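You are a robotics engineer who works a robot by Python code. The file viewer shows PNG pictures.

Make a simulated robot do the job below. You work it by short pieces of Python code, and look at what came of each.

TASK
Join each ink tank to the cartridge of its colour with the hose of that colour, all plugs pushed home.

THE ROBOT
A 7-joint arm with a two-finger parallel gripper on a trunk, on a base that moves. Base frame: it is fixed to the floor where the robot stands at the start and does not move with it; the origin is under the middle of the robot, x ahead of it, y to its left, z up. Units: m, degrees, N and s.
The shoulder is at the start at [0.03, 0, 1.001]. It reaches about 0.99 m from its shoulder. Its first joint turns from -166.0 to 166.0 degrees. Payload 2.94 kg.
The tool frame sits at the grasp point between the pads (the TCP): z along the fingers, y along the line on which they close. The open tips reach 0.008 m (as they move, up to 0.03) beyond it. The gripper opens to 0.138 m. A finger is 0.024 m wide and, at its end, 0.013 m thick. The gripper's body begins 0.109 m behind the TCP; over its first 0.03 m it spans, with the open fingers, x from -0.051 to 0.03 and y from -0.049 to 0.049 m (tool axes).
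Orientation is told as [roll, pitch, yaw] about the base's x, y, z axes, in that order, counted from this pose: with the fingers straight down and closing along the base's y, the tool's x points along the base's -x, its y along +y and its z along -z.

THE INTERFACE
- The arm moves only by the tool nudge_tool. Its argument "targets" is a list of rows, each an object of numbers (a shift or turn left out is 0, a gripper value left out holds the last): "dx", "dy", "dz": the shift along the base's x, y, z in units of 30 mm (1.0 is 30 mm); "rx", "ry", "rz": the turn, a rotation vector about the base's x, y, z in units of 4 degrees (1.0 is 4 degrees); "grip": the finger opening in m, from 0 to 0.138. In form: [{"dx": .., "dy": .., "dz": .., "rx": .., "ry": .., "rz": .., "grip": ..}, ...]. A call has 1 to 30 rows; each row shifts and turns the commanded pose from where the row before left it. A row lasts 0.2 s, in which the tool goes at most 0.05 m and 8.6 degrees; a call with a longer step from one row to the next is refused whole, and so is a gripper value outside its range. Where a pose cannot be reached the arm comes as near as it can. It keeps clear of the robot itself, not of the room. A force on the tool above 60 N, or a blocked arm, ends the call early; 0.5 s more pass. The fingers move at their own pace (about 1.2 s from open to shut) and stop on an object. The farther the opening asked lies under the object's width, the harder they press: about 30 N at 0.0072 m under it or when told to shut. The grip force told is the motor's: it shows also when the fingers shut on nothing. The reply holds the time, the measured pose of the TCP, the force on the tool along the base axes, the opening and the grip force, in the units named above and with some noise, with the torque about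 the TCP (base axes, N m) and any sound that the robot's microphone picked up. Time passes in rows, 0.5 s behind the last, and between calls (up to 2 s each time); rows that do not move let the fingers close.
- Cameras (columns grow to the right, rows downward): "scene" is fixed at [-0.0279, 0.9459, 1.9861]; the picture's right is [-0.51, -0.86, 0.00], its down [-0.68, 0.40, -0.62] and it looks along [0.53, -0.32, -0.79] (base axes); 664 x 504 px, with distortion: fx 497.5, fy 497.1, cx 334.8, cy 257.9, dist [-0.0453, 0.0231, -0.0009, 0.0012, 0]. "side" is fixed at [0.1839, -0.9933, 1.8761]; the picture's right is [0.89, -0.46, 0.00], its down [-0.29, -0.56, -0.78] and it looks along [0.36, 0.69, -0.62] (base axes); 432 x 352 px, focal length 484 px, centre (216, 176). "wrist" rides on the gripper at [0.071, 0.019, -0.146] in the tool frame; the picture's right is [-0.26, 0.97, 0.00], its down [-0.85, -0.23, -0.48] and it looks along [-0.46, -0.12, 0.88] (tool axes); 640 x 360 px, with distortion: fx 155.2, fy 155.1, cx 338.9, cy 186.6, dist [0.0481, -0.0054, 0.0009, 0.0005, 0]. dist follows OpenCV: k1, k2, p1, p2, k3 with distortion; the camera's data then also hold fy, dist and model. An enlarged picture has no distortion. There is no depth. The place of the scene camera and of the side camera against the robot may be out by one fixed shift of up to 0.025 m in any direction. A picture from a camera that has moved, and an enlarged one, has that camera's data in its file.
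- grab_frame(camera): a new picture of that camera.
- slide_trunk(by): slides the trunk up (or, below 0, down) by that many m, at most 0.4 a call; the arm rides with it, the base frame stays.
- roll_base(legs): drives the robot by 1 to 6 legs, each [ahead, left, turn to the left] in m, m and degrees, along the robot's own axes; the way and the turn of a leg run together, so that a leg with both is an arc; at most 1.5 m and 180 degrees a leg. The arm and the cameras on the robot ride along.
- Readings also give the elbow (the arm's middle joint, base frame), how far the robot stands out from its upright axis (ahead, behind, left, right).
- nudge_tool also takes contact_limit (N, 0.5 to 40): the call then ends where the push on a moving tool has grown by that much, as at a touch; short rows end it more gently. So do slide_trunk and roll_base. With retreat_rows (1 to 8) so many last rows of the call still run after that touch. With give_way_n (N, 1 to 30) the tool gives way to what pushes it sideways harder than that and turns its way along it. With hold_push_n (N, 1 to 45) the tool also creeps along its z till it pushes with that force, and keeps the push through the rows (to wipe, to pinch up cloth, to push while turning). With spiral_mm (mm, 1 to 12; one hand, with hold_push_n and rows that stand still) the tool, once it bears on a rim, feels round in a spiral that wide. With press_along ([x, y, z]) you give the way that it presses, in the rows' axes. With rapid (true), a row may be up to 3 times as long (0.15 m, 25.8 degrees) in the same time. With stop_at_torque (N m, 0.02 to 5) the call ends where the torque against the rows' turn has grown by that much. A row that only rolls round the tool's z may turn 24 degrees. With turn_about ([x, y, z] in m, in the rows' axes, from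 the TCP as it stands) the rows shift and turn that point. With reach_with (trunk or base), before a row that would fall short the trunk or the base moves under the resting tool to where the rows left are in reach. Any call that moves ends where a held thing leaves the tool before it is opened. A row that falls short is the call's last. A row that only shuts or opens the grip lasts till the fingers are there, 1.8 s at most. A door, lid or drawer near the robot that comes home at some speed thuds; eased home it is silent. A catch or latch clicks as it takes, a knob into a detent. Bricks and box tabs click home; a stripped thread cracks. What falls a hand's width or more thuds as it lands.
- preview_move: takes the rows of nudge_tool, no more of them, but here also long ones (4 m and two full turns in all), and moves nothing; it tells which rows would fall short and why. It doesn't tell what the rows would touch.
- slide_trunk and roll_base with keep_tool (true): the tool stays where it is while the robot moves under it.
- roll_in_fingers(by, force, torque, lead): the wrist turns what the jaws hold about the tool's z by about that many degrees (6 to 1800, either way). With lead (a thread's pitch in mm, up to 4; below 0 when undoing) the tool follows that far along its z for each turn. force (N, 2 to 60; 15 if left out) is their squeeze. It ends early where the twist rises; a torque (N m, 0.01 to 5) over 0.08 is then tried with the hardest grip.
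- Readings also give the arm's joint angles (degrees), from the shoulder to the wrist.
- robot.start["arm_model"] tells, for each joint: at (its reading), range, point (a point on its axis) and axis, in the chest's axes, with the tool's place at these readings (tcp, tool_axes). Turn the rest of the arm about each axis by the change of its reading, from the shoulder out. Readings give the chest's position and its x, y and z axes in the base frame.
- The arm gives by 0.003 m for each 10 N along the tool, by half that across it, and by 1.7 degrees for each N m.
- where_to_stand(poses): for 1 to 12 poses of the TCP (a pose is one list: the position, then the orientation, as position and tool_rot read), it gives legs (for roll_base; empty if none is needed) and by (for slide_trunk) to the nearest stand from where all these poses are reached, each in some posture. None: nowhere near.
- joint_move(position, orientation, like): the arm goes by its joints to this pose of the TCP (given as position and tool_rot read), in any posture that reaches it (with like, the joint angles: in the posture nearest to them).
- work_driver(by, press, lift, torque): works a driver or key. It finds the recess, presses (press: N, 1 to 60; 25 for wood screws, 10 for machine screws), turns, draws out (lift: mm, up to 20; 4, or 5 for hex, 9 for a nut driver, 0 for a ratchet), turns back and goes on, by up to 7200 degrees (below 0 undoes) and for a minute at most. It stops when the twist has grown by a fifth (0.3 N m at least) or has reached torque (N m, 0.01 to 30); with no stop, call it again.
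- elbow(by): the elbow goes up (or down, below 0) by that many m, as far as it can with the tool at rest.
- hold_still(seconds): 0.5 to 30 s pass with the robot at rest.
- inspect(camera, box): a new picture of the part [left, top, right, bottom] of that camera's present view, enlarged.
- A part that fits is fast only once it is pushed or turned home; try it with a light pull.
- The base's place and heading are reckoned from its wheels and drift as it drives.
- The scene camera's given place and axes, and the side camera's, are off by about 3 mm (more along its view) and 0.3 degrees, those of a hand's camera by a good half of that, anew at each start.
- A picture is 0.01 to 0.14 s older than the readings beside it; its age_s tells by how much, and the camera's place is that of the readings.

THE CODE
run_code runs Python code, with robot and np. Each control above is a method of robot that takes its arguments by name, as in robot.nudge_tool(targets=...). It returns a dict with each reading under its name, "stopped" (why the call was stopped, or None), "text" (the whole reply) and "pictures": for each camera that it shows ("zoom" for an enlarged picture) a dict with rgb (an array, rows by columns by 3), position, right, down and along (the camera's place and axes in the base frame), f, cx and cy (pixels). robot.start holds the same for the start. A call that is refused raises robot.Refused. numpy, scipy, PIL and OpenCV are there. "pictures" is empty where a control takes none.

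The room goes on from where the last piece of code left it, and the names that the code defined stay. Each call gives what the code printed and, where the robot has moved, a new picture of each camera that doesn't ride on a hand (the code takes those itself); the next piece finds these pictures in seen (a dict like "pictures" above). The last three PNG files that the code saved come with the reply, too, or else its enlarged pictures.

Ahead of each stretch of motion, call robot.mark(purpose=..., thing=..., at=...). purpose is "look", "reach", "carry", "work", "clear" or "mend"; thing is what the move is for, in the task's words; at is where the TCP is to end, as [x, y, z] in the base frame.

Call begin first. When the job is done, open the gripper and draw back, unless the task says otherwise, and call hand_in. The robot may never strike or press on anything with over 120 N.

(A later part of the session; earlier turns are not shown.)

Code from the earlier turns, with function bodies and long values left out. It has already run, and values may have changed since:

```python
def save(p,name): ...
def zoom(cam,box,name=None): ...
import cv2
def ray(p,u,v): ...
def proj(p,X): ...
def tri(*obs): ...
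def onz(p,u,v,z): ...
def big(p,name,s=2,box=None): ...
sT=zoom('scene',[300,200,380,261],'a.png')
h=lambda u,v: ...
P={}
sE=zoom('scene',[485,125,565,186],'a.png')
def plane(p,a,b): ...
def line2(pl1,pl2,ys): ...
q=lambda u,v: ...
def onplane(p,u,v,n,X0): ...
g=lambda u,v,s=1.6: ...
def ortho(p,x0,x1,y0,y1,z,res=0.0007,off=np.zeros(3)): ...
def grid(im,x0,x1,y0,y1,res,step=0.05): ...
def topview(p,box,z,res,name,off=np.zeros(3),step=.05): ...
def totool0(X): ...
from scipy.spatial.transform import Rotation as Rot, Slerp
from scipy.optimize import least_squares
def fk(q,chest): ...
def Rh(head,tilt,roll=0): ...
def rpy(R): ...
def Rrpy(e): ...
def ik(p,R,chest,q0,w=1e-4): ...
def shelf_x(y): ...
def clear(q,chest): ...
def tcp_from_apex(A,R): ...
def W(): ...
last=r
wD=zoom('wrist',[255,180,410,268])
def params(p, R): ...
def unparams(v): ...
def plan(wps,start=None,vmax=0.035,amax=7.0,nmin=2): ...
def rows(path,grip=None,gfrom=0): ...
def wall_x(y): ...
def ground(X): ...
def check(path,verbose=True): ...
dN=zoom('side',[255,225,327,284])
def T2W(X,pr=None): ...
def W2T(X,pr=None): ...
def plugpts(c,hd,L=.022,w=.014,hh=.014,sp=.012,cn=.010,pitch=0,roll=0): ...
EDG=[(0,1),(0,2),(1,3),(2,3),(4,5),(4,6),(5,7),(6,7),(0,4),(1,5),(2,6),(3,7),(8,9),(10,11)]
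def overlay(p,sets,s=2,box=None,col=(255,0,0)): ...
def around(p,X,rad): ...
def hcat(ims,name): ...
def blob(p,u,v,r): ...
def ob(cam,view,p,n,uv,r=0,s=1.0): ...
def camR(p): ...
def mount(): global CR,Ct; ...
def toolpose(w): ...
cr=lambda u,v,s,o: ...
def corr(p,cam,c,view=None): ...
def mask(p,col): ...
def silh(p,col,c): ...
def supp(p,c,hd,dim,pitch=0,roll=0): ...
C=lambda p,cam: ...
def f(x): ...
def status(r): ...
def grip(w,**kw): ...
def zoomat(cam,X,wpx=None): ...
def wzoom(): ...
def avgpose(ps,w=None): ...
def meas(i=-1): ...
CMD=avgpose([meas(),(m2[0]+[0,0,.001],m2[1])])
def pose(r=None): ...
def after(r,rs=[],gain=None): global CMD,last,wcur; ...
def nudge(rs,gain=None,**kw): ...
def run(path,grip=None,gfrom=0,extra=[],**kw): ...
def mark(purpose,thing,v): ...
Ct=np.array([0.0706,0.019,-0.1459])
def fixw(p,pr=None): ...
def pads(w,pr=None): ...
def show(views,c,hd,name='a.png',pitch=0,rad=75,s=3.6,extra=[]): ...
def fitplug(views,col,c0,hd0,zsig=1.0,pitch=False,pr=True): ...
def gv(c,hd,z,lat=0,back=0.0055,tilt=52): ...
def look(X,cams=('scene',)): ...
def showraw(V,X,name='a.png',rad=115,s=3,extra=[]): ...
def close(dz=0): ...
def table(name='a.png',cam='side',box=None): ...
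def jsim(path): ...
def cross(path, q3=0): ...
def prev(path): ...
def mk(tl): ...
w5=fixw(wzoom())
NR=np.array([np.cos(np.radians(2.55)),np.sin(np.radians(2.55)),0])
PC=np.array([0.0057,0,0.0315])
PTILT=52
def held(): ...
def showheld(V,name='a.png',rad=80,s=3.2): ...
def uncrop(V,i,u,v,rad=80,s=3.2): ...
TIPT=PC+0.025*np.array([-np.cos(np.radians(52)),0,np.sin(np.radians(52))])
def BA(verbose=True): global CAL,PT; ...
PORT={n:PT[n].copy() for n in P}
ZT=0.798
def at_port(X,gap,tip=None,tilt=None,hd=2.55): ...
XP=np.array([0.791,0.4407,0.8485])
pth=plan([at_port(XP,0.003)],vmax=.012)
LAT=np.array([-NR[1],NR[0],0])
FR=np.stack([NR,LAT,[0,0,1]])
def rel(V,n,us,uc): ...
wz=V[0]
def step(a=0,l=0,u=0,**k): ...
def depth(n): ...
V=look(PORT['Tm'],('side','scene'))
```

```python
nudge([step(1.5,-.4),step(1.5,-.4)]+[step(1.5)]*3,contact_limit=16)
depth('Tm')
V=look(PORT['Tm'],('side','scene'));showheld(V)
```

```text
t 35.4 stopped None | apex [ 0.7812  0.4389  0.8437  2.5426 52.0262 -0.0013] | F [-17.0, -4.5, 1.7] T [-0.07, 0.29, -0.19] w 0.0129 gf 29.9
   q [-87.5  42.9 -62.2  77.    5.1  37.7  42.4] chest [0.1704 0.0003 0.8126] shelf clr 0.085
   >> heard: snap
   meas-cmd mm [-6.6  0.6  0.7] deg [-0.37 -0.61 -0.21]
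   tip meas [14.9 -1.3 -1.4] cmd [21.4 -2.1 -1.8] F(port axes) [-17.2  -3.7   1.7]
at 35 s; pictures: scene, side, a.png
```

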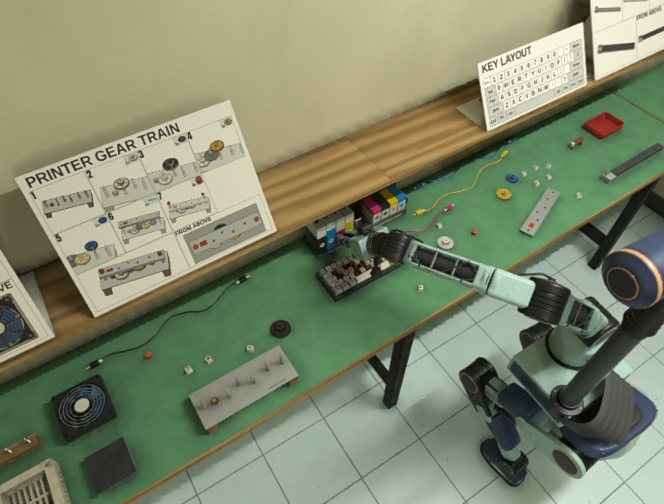

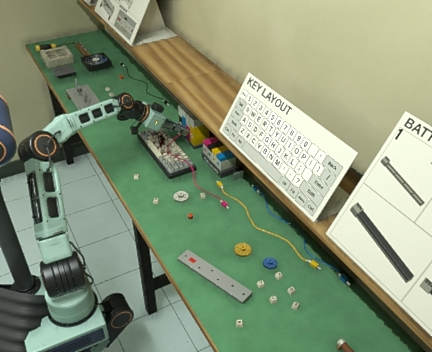

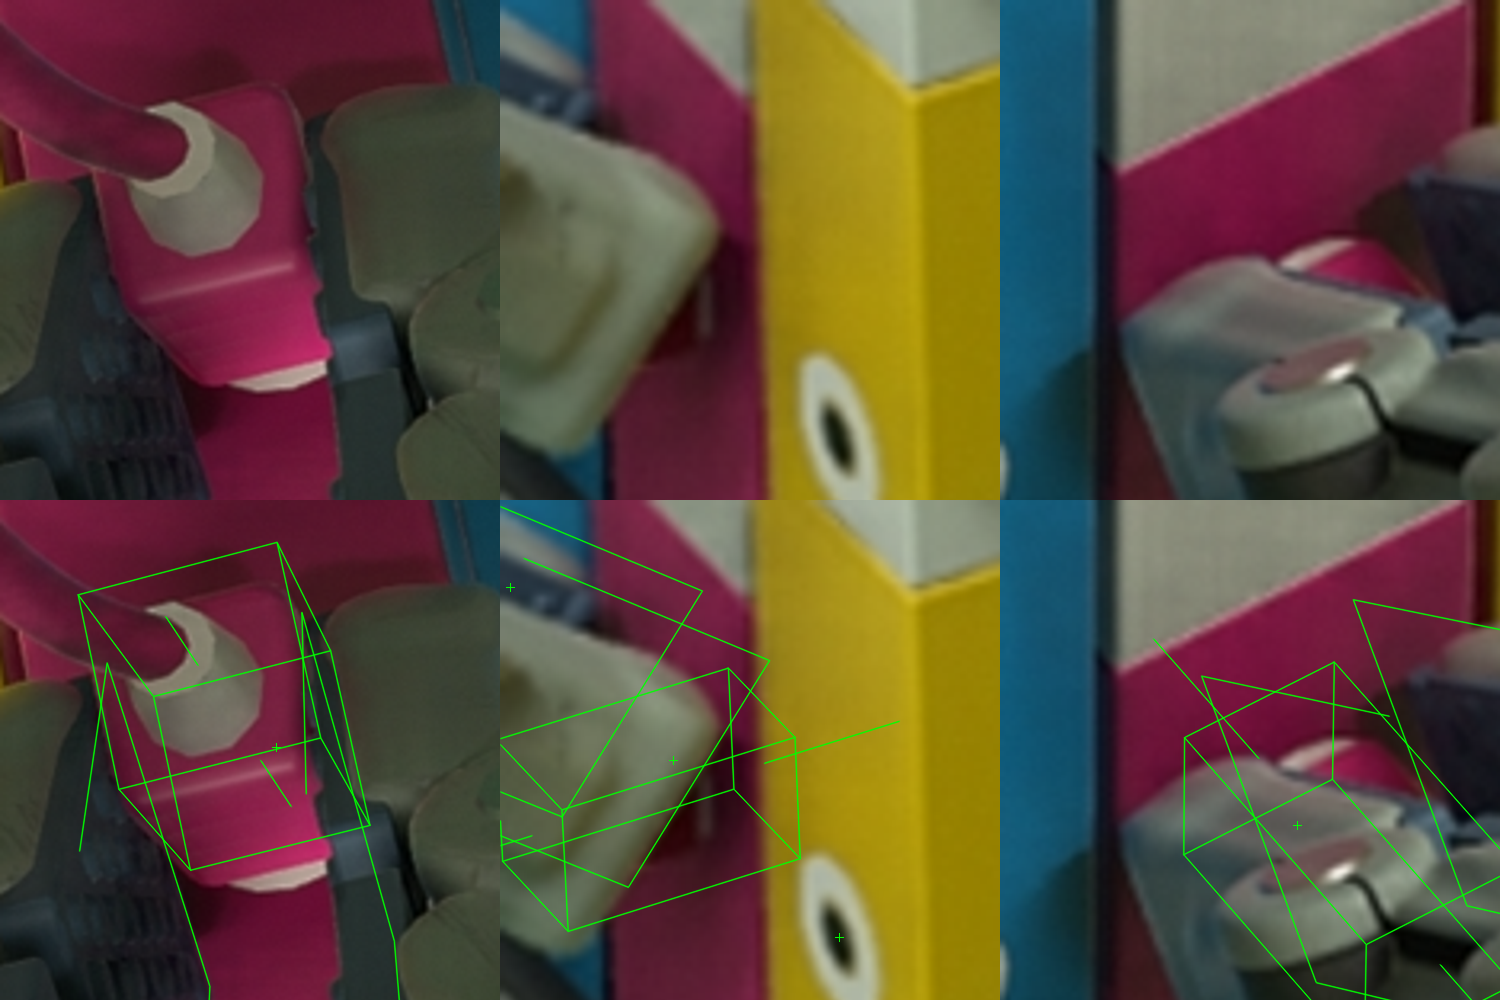

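```python
nudge([step(-3),step(-3),step(-2.2),{},{}],gain=0)
depth('Tm')
V=look(PORT['Tm'],('side','scene'));showheld(V)
```

```text
t 36.5 stopped None | apex [ 0.773   0.4386  0.8437  2.5426 52.0262 -0.0013] | F [1.5, 1.3, 2.2] T [0.0, -0.07, 0.03] w 0.0129 gf 29.8
   q [-88.7  42.7 -63.   78.7   4.6  35.9  43.1] chest [0.1721 0.0006 0.8123] shelf clr 0.089
   >> mean force: [1.44, 1.11, 1.94]
   meas-cmd mm [0.9 0.7 0.3] deg [0.01 0.24 0.04]
   tip meas [14.1 -1.4 -1.3] cmd [13.2 -2.1 -1.8] F(port axes) [1.5 1.  1.9]
at 37 s; pictures: scene, side, a.png
```

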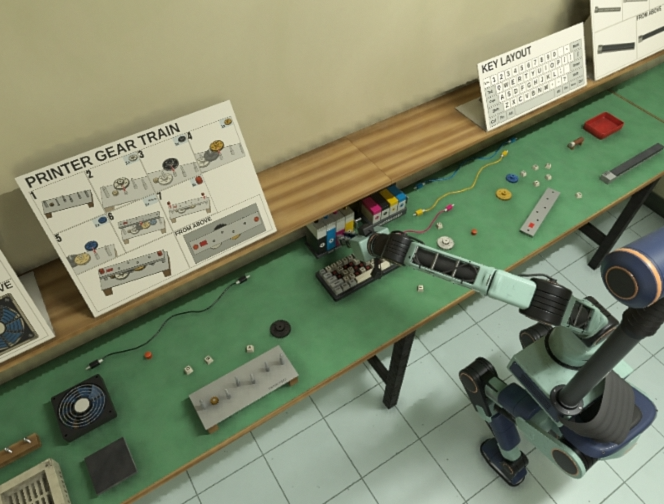

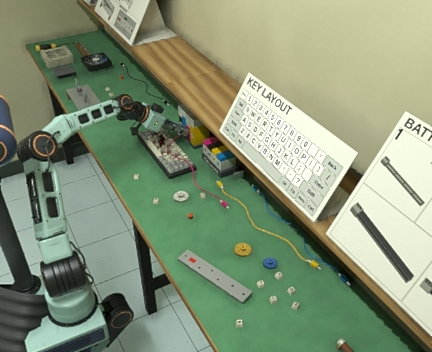

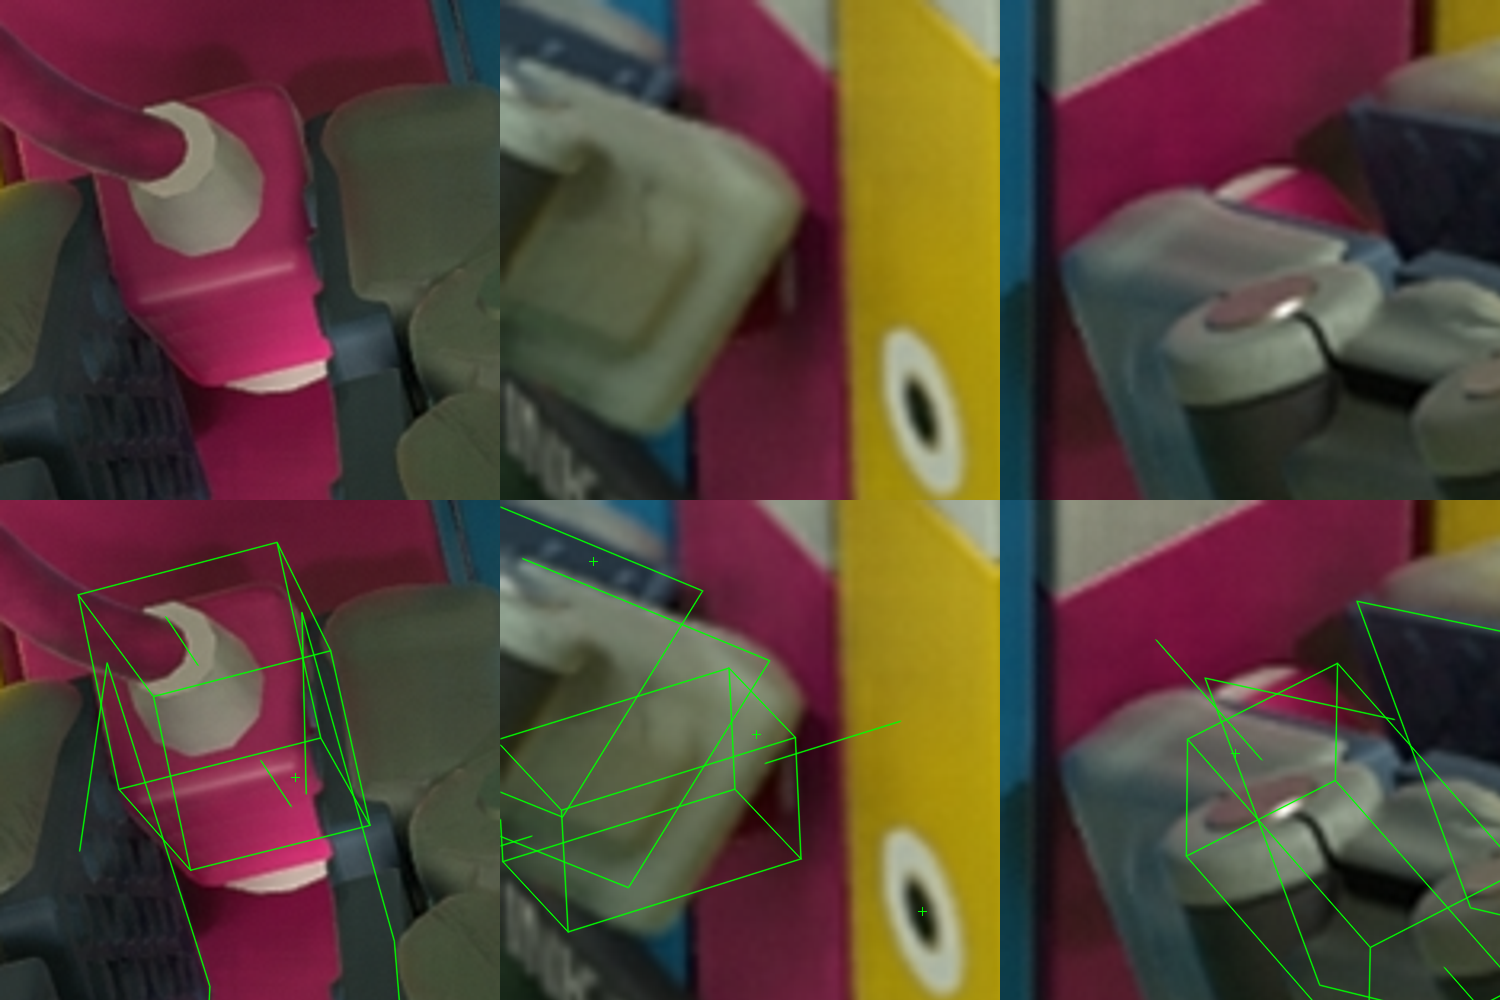

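```python
REFV=V
print('key6',tri((C(w5,'wrist'),*g(312,118)),(C(sT,'scene'),487,457)),tri((C(w5,'wrist'),*g(468,75)),(C(sT,'scene'),439,480)))
def findplug(col,c0,hd0,cams=('side','scene'),name='a.png'):
    V=[C(zoomat(k,c0),k) for k in cams]
    c_,hd,pt=fitplug(V,col,c0,hd0,zsig=2,pitch=True);show(V,c_,hd,name,pitch=pt,rad=90,s=3.2);return c_,hd,V
a=zoom('side',[120,100,320,263]);topview(C(a,'side'),(0.58,0.93,-0.1,0.58),0.804,0.0006,'b.png')
cM2,hM2,V=findplug('m',[0.755,0.065,0.805],-88)
```

```text
key6 (array([0.7027, 0.4329, 0.8432]), [0.001516780557590097, 0.0015167805575900784]) (array([0.7043, 0.4508, 0.8415]), [0.00023306336658770216, 0.00023306336658780285])
plug [0.7421 0.0555 0.8067] hd -73.9 pitch -19.2 shifts [-1.  -0.7  0.6 -1.2] res [1.88 1.13]
at 37 s; pictures: b.png, a.png
```

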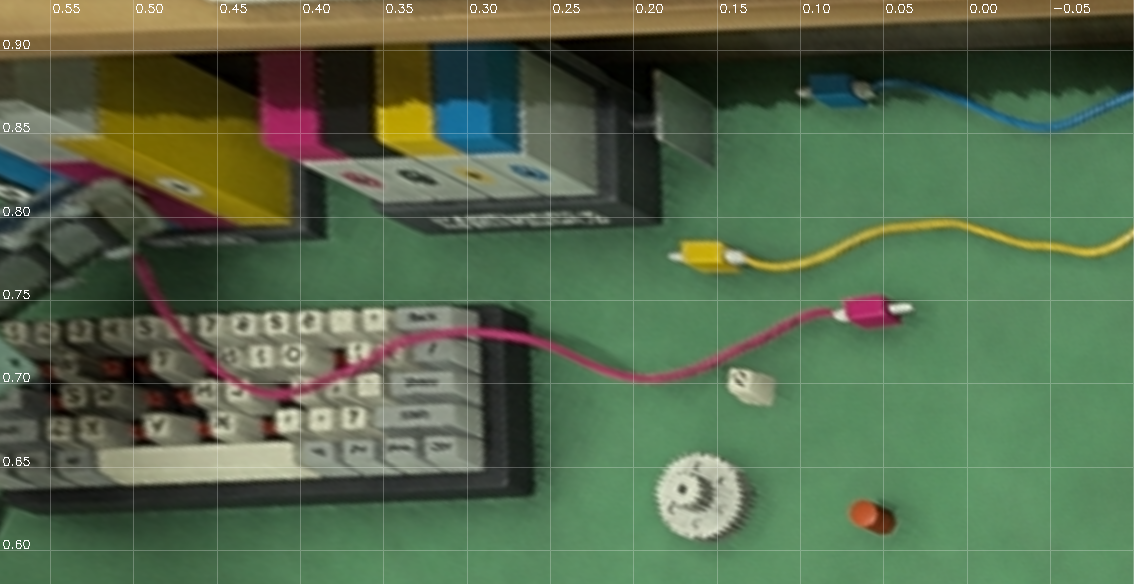

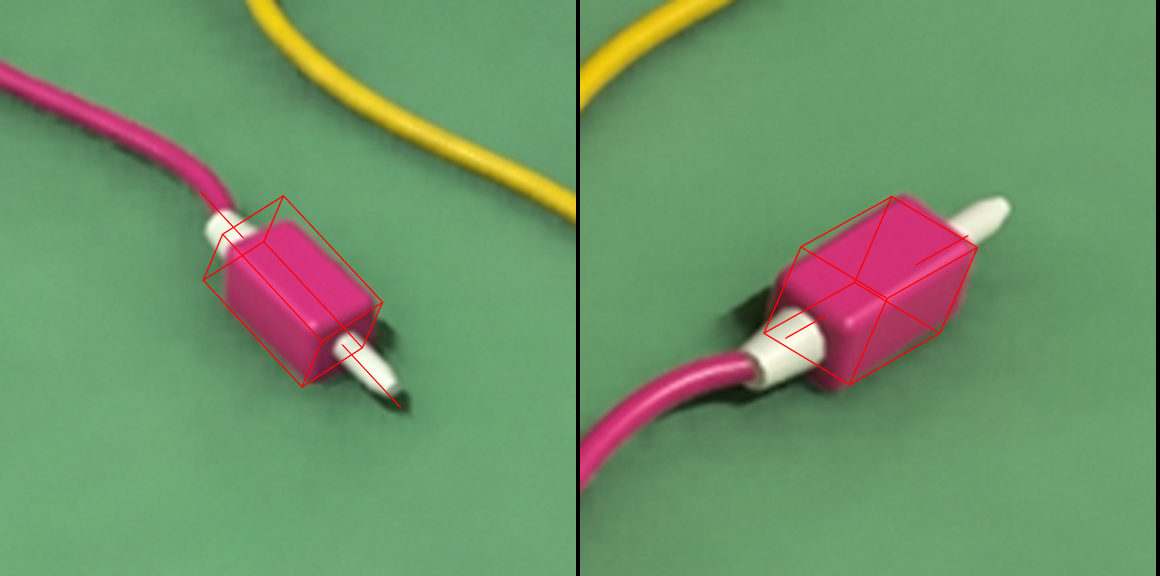

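```python
TH=np.radians(np.arange(0,360,22.5))
SPH=np.array([[np.cos(a)*np.cos(b),np.cos(a)*np.sin(b),np.sin(a)] for a in np.radians([0,30,60,90]) for b in np.radians([0,30,60,90])])
GEO=np.array([22.5,13,13,1.5,13.5,2.5,9.5,4.3,2.9])
def parts(G):
    L,w,hh,r,sp,rs,cn,r1,r2=G*1e-3
    body=np.vstack([(np.array([L/2-r,w/2-r,hh/2-r])+SPH*r)*[a,b,c_] for a in(-1,1) for b in(-1,1) for c_ in(-1,1)])
    ring=lambda x,q:np.stack([np.full(16,x),q*np.cos(TH),q*np.sin(TH)],1)
    return body,np.vstack([ring(L/2,rs),ring(L/2+sp-.004,rs),ring(L/2+sp,rs*.5)]),np.vstack([ring(-L/2,r1),ring(-L/2-cn,r2)])
def fastproj(p,X):
    c_=(X-p['position'])@np.stack([p['right'],p['down'],p['along']],1);return c_[:,:2]/c_[:,2:]*p['f']+[p['cx'],p['cy']]
from scipy.spatial import ConvexHull
def soft(uv,pix,k):
    eq=ConvexHull(uv).equations;d=(pix@eq[:,:2].T+eq[:,2]).max(1);return 1/(1+np.exp(np.clip(d/k,-30,30)))
def masks(p,col):
    a=p['rgb'].astype(float);r_,g_,b_=a[...,0],a[...,1],a[...,2];mx=a.max(2)+1;sat=(mx-a.min(2))/mx
    ramp=lambda x,lo,hi:np.clip((x-lo)/(hi-lo),0,1)
    if col=='m':m=ramp((r_-g_)/mx,0.1,.35)
    if col=='y':m=ramp((r_-b_)/mx,0.35,.65)
    if col=='c':m=ramp((b_-r_)/mx,0.3,.55)
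    if col=='k':m=ramp(-mx,-85,-60)*ramp(-(g_-(r_+b_)/2),-13,-7)
    wh=ramp(-sat,-.34,-.24)*ramp(r_,55,85)
    return m,wh
def fit2(views,col,c0,hd0,pitch0=0,zsig=1.5,psig=4,rsig=3,geo=False,pr=True):
    c0=np.array(c0,float);D=[]
    for p in views:
        m,wh=masks(p,col);sc=p['f']/((c0-p['position'])@p['along']);u=proj(p,c0)
        st=max(1,int(round(sc*.0005)));yy,xx=np.mgrid[0:m.shape[0]:st,0:m.shape[1]:st];sel=np.hypot(xx-u[0],yy-u[1])<sc*.032
        D.append((p,np.stack([xx[sel],yy[sel]],1).astype(float),m,wh,sc,(yy[sel],xx[sel])))
    def f(x,k,B):
        R=Rot.from_euler('ZYX',[x[3],-x[4],x[5]],degrees=True).as_matrix();c_=c0+x[:3]*1e-3
        ps=[q_@R.T+c_ for q_ in parts(GEO+(x[-9:] if geo else 0))];res=[]
        for i,(p,pix,_,_,sc,_) in enumerate(D):
            b,s_,n=[soft(fastproj(p,q_)+x[6+2*i:8+2*i]*sc*1e-3,pix,k*sc*1e-3) for q_ in ps]
            a=(p['position']-c_)@R[:,0]
            if a>0.012: wh=s_+n*(1-b);b=b*(1-s_)
            elif a<-.012: wh=n+s_*(1-b);b=b*(1-n)
            else: wh=(n+s_)*(1-b)
            res+=[b-B[i][0],np.clip(wh,0,1)-B[i][1]]
        return np.r_[np.concatenate(res)*1.5,x[2]/zsig,(x[4]-pitch0)/psig,x[5]/rsig,x[6:6+2*len(D)]/.7,x[-9:]/1.5 if geo else []]
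    x=np.r_[0,0,0,hd0,pitch0,0,np.zeros(2*len(D)+(9 if geo else 0))]
    for k in(1.5,.5,.2):
        B=[[cv2.GaussianBlur(q_,(0,0),max(.3,k*d[4]*1e-3*1.6))[d[5]] for q_ in d[2:4]] for d in D]
        x=least_squares(f,x,args=(k,B),diff_step=None,max_nfev=15).x
    if pr:print('plug',(c0+x[:3]*1e-3).round(4),'hd %.1f pitch %.1f roll %.1f'%tuple(x[3:6]),'shifts mm',x[6:6+2*len(D)].round(1),(GEO+x[-9:]).round(1) if geo else '')
    return c0+x[:3]*1e-3,x[3],x[4]
import time;t0=time.time()
cM2,hM2,pt=fit2(V,'m',[0.742,0.0555,0.805],-84,geo=True);print(time.time()-t0)
fit2([C(dN,'side'),C(wD,'wrist'),C(sE,'scene')],'y',[.786,-.279,.805],-89,geo=True)
show(V,cM2,hM2,pitch=pt,rad=90,s=3.2)
camw=T2W([.08,.02,-.16])[0]
box=T2W([[x,y,z] for x in(.06,.095) for y in(0,.04) for z in(-.175,-.145)])
hcat([overlay(p,[(box,EDG[:12])],2.2,around(p,camw,120)) for p in[C(zoomat('scene',camw),'scene'),C(zoomat('side',camw),'side')]],'b.png')
```

```text
plug [0.7428 0.0548 0.8051] hd -82.0 pitch -0.9 roll 0.3 shifts mm [-0.   0.   0.  -0.1] [24.5 13.6 13.6  2.9 12.4  2.6  7.3  4.   3.5]
8.517573356628418
plug [ 0.7847 -0.2778  0.8053] hd -88.5 pitch -2.3 roll 3.8 shifts mm [ 0.2 -0.  -0.9 -0.3 -0.9  0.2] [24.4 13.7 13.8  2.8 12.6  2.6  6.6  3.9  3.4]
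at 37 s; pictures: a.png, b.png
```

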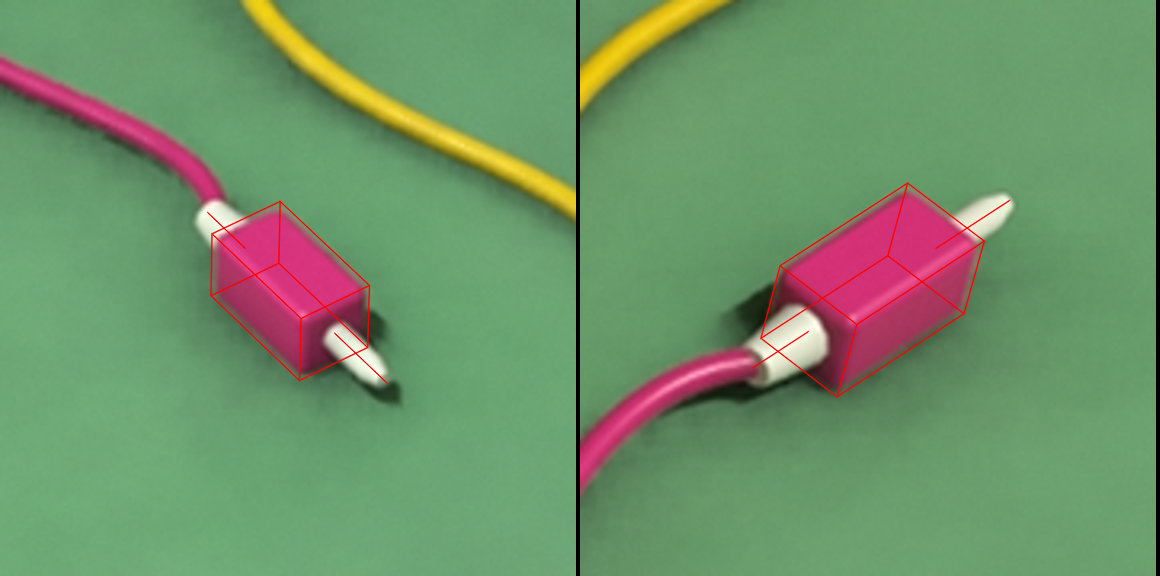

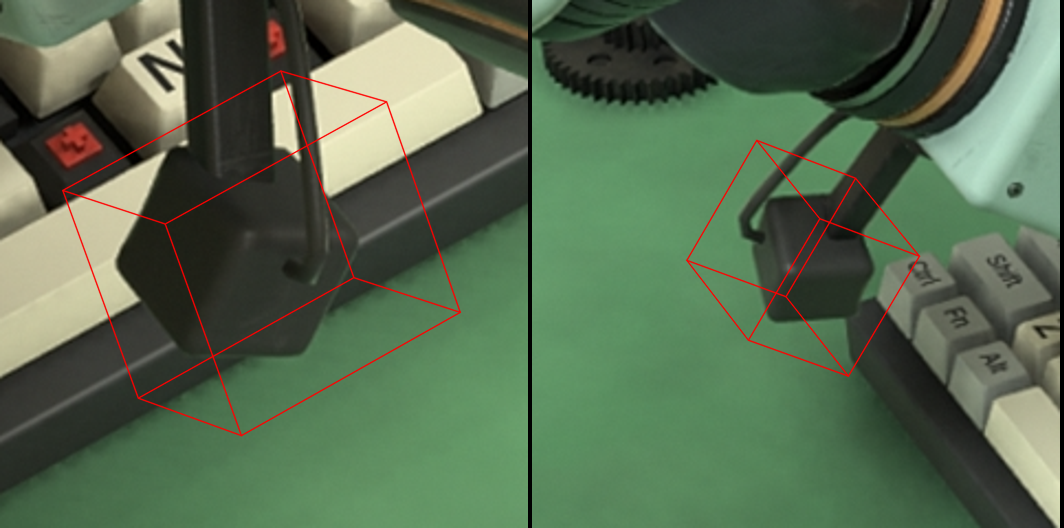

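```python
GEO=np.array([24.4,13.6,13.6,2.8,12.5,2.6,7.1,4,3.4])
cb=np.array([[a,b,c_] for a in(-.013,.013) for b in(-.013,.013) for c_ in(-.026,0)])@CR.T+Ct
HP=np.vstack([[[x,y,z] for x in(-.051,.032) for y in(-.05,.05) for z in(-.109,-.17)],cb,[[x,y,z] for x in(-.014,.014) for y,z in((-.031,-.01),(.031,-.01),(-.034,-.052),(.034,-.052))]])
def ground(X):
    z=np.full(len(X),ZT)
    kb=(X[:,0]>.615)&(X[:,0]<.735)&(X[:,1]>.255)&(X[:,1]<.57);z[kb]=0.843
    z[(X[:,0]>.785)&(X[:,1]>.385)&(X[:,1]<.53)]=0.935
    z[(X[:,0]>.793)&(X[:,1]>.18)&(X[:,1]<.33)]=0.885
    z[(X[:,0]>.83)&(X[:,1]>.145)&(X[:,1]<.18)]=0.84
    return z
def backoff(a=0.018,u=0.024,dt=2):
    v=params(*CMD);return [v[0]-a,v[1]-a*.044,v[2]+u,v[3],v[4]+dt]
bo=backoff()
pth=plan([bo,[0.745,0.33,0.895,-22,54],[0.735,0.15,0.868,-62,54],gv(cM2,hM2,0.822,0,.016,53)],vmax=.04);check(pth,True);print(cross(pth),prev(pth))
```

```text
0 [ 0.773  0.439  0.844  2.543 52.026 -0.001] [-89.  42. -63.  79.   5.  36.  43.] ik 0.000 shelf 0.088 wall 0.133 ground 0.049
1 [ 0.763  0.438  0.856  2.543 53.137 -0.001] [-91.  42. -65.  80.   3.  36.  44.] ik 0.000 shelf 0.098 wall 0.144 ground 0.035
2 [ 0.751  0.427  0.878  0.331 54.023  0.   ] [-95.  41. -69.  81.   2.  39.  46.] ik 0.000 shelf 0.110 wall 0.156 ground 0.057
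3 [ 0.748  0.398  0.887 -6.417 54.013  0.   ] [-96.  42. -73.  80.   1.  44.  50.] ik 0.000 shelf 0.113 wall 0.156 ground 0.066
4 [  0.747   0.369   0.892 -13.166  54.006   0.   ] [-97.  44. -76.  79.   1.  48.  54.] ik 0.000 shelf 0.112 wall 0.155 ground 0.071
5 [  0.746   0.339   0.895 -19.914  54.      0.   ] [-96.  45. -78.  79.   1.  53.  58.] ik 0.000 shelf 0.108 wall 0.154 ground 0.073
6 [  0.743   0.309   0.895 -26.662  54.      0.   ] [-95.  47. -80.  78.   1.  57.  61.] ik 0.000 shelf 0.101 wall 0.153 ground 0.073
7 [  0.741   0.278   0.892 -33.411  54.      0.   ] [-93.  48. -81.  78.   1.  61.  64.] ik 0.000 shelf 0.092 wall 0.152 ground 0.071
8 [  0.739   0.247   0.888 -40.159  54.      0.   ] [-91.  50. -82.  78.   1.  64.  67.] ik 0.000 shelf 0.080 wall 0.152 ground 0.067
9 [  0.737   0.216   0.883 -46.908  54.      0.   ] [-89.  51. -83.  77.   2.  68.  69.] ik 0.000 shelf 0.065 wall 0.151 ground 0.081
10 [  0.736   0.186   0.877 -53.656  54.      0.   ] [-86.  53. -83.  77.   2.  71.  72.] ik 0.000 shelf 0.047 wall 0.150 ground 0.074
11 [  0.735   0.157   0.87  -60.404  54.      0.   ] [-82.  55. -83.  75.   3.  74.  74.] ik 0.000 shelf 0.028 wall 0.148 ground 0.067
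12 [  0.735   0.129   0.86  -67.152  53.901   0.   ] [-78.  56. -83.  74.   4.  78.  77.] ik 0.000 shelf 0.010 wall 0.146 ground 0.058
13 [  0.737   0.102   0.844 -73.891  53.55    0.   ] [-73.  58. -82.  72.   5.  81.  79.] ik 0.000 shelf 0.004 wall 0.137 ground 0.043
14 [  0.739   0.081   0.83  -79.277  53.184   0.   ] [-69.  60. -82.  71.   7.  83.  81.] ik 0.000 shelf 0.015 wall 0.128 ground 0.030
15 [  0.741   0.071   0.822 -81.97   53.      0.   ] [-67.  61. -81.  70.   8.  84.  83.] ik 0.000 shelf 0.022 wall 0.124 ground 0.027
rows 15 ikerr 0.000 shelf 0.004 wall 0.124 ground 0.027 q end [-67.  61. -81.  70.   8.  84.  83.]
[] every row is in reach
at 37 s; pictures: scene, side
```

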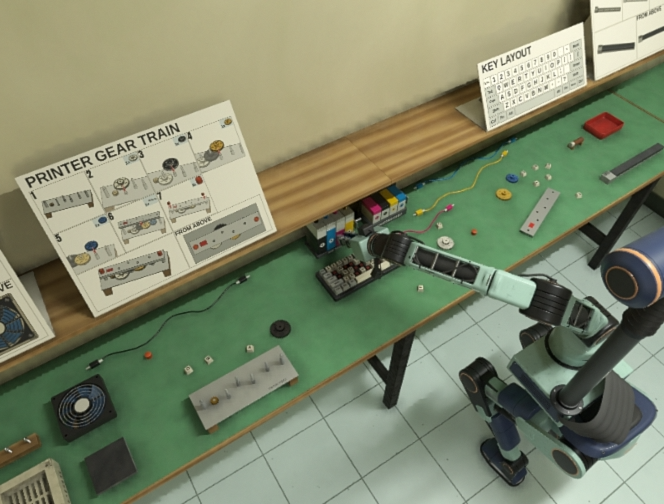

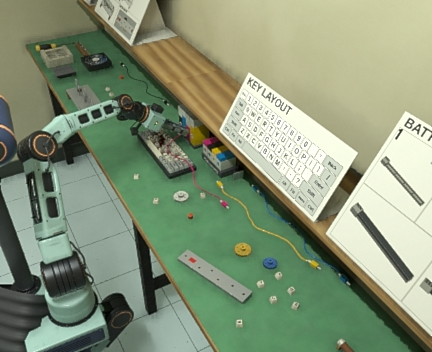

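```python
mark('clear','magenta hose, plug in the tank',bo)
nudge([{'grip':0.023}],gain=0)
G=gv(cM2,hM2,0.8003,0,.0068,47)
pth=plan([bo,[0.745,0.33,0.885,-22,55],[0.735,0.155,0.848,-61,54],gv(cM2,hM2,0.816,0,.015,50.5),G],vmax=.035);check(pth,False);t=prev(pth);print(t)
assert t.startswith('every')
mark('reach','magenta hose, second plug',G)
run(pth)
V=look(cM2,('side','scene'));showraw(V,cM2,rad=90,s=2.8);table('b.png');big(zoomat('scene',PORT['Tm']),'c.png',1.3)
```

```text
t 37.1 stopped None | apex [ 0.773   0.4386  0.8437  2.5426 52.0262 -0.0013] | F [0.4, 0.7, -0.6] T [0.01, 0.02, 0.04] w 0.0229 gf 0.1
   q [-88.9  42.6 -63.2  79.1   4.5  35.5  43.1] chest [0.172  0.0005 0.8123] shelf clr 0.089
   >> mean force: [1.07, 0.96, 1.2]
   meas-cmd mm [ 0.2 -0.7 -1.2] deg [-0.    0.25  0.1 ]
rows 16 ikerr 0.000 shelf 0.011 wall 0.122 ground 0.026 q end [-66.  59. -80.  73.  11.  81.  81.]
every row is in reach
t 40.7 stopped None | apex [  0.742    0.0614   0.8005 -81.9766  47.0179  -0.0306] | F [-0.5, 0.2, 0.1] T [0.01, 0.04, -0.02] w 0.0229 gf 0.0
   q [-65.2  58.5 -79.1  72.1  10.4  81.7  81.3] chest [0.172  0.0005 0.8127] shelf clr 0.022
   meas-cmd mm [ 0.4 -0.7  1. ] deg [-0.03  0.09 -0.15]
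at 41 s; pictures: scene, side, a.png, b.png, c.png
```

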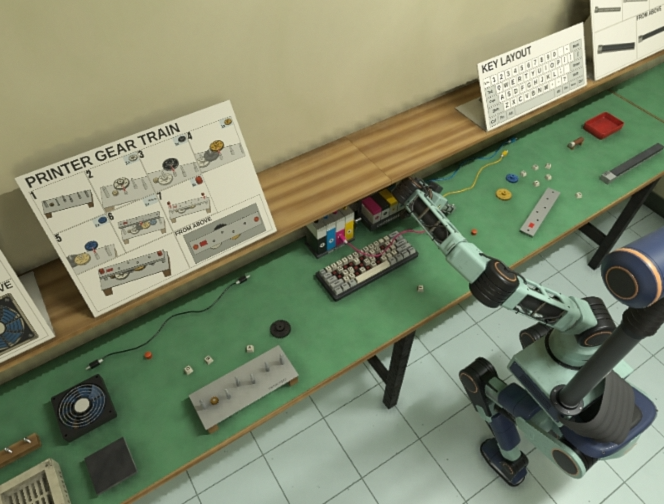

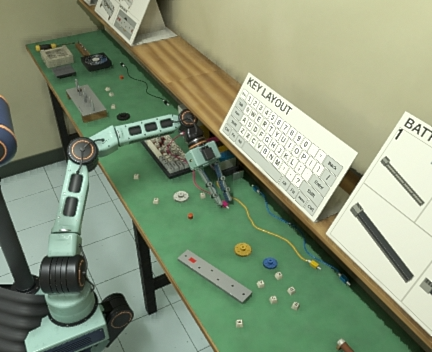

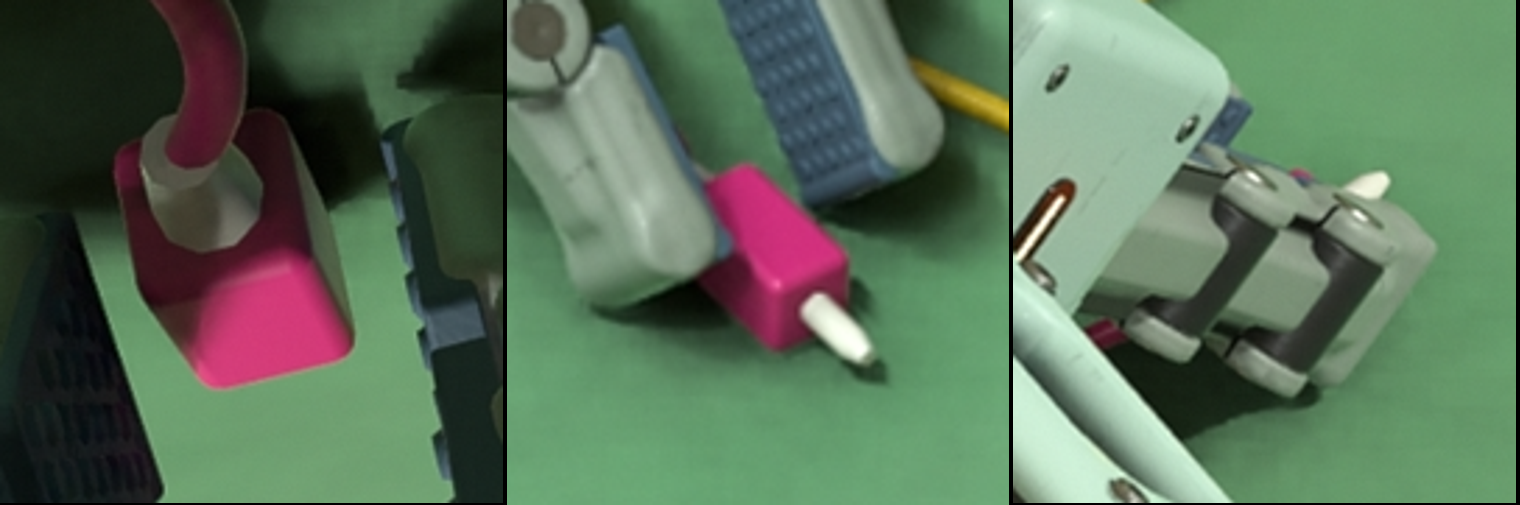

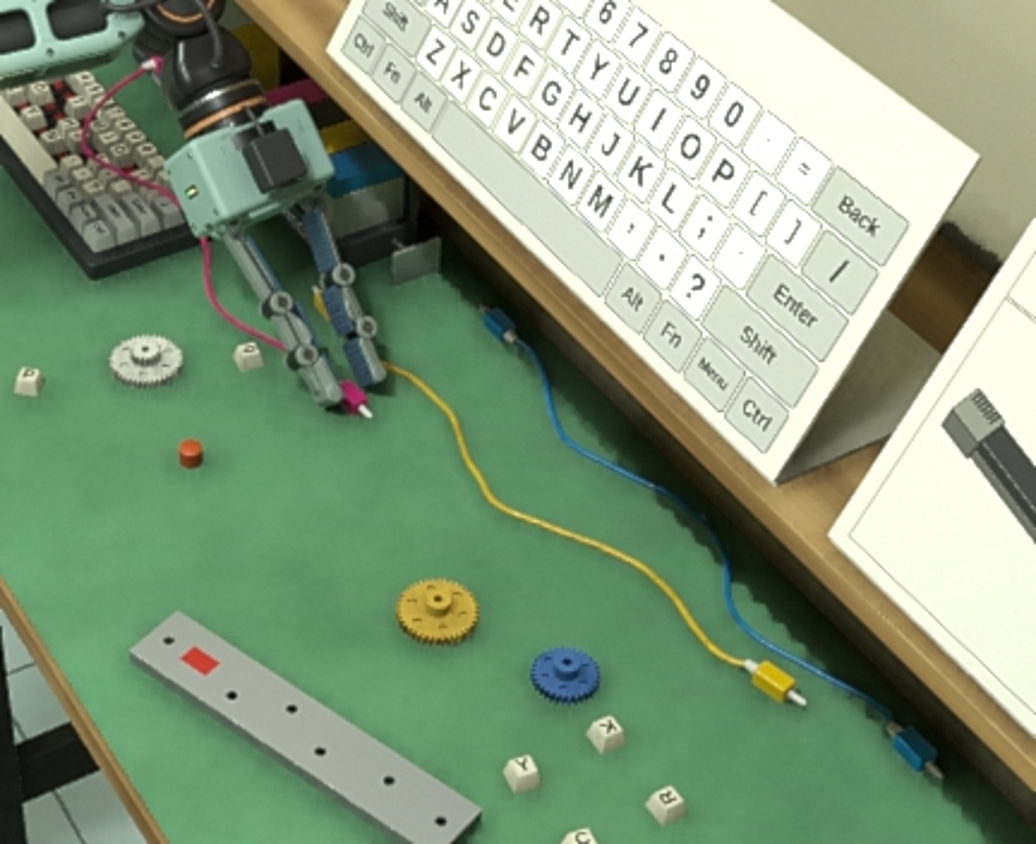

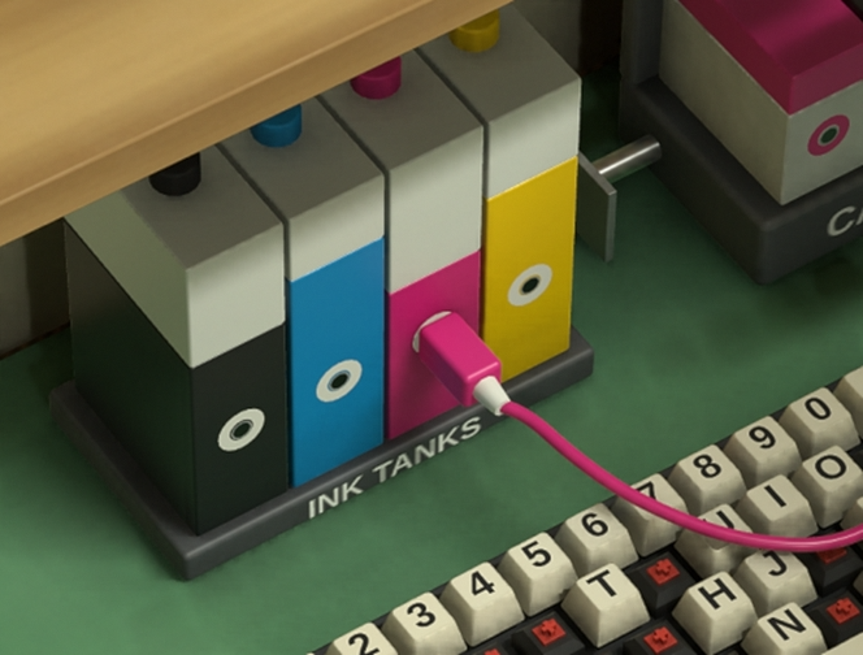

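```python
def sethold(c_,pitch=0):
    global PC,PTILT,TIPT
    v=params(*CMD);PC=W2T(c_)[0];PC[1]=0;PTILT=v[4]-pitch
    TIPT=PC+0.0247*np.array([-np.cos(np.radians(PTILT)),0,np.sin(np.radians(PTILT))]);print('PC',PC,'PTILT',PTILT,'TIP',TIPT)
close(-0.0007)
assert 0.0115<last['width']<0.0145
sethold(cM2)
Vg=look(cM2,('side','scene'));showheld(Vg,'b.png')
XP=PORT['Cm']+[0.0008,-0.001,0]
pth=plan([[0.743,0.064,0.825,-79,53],[0.745,0.10,0.878,-56,57],[0.74,0.215,0.888,-20,53],at_port(XP+[0,0,.012],0.018,tilt=PTILT+1,hd=1),at_port(XP,0.004)],vmax=.03);check(pth,False);t=prev(pth);print(cross(pth),t)
assert t.startswith('every')
mark('carry','magenta hose, plug to the magenta cartridge',at_port(XP,0.004))
run(pth)
V=look(PORT['Cm'],('side','scene'));showheld(V);table('c.png',box=[100,90,280,237])
```

```text
t 41.7 stopped None | apex [  0.7422   0.0615   0.8002 -81.966   47.0371  -0.0592] | F [0.6, -0.6, -0.2] T [-0.02, -0.01, -0.01] w 0.0132 gf 30.5
   q [-65.2  58.6 -79.1  71.9  10.5  81.8  81.4] chest [0.172  0.0005 0.8127] shelf clr 0.022
   meas-cmd mm [1.4 0.9 2. ] deg [ 0.05  0.1  -0.14]
PC [0.0038 0.     0.0311] PTILT 47.03710104309111 TIP [-0.013   0.      0.0492]
rows 15 ikerr 0.000 shelf 0.007 wall 0.121 ground 0.026 q end [-91.  25. -67.  98.  -1.  29.  34.]
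[] every row is in reach
t 45.2 stopped None | apex [ 0.761   0.3031  0.8444  2.5228 47.0167  0.0462] | F [0.2, 0.7, 0.7] T [-0.02, 0.01, -0.02] w 0.0132 gf 29.6
   q [-91.2  25.4 -66.5  97.4  -1.   30.2  34.2] chest [0.1719 0.0005 0.8123] shelf clr 0.084
   meas-cmd mm [0.1 2.8 1.8] deg [-0.14 -0.1   0.23]
at 45 s; pictures: scene, side, b.png, a.png, c.png
```

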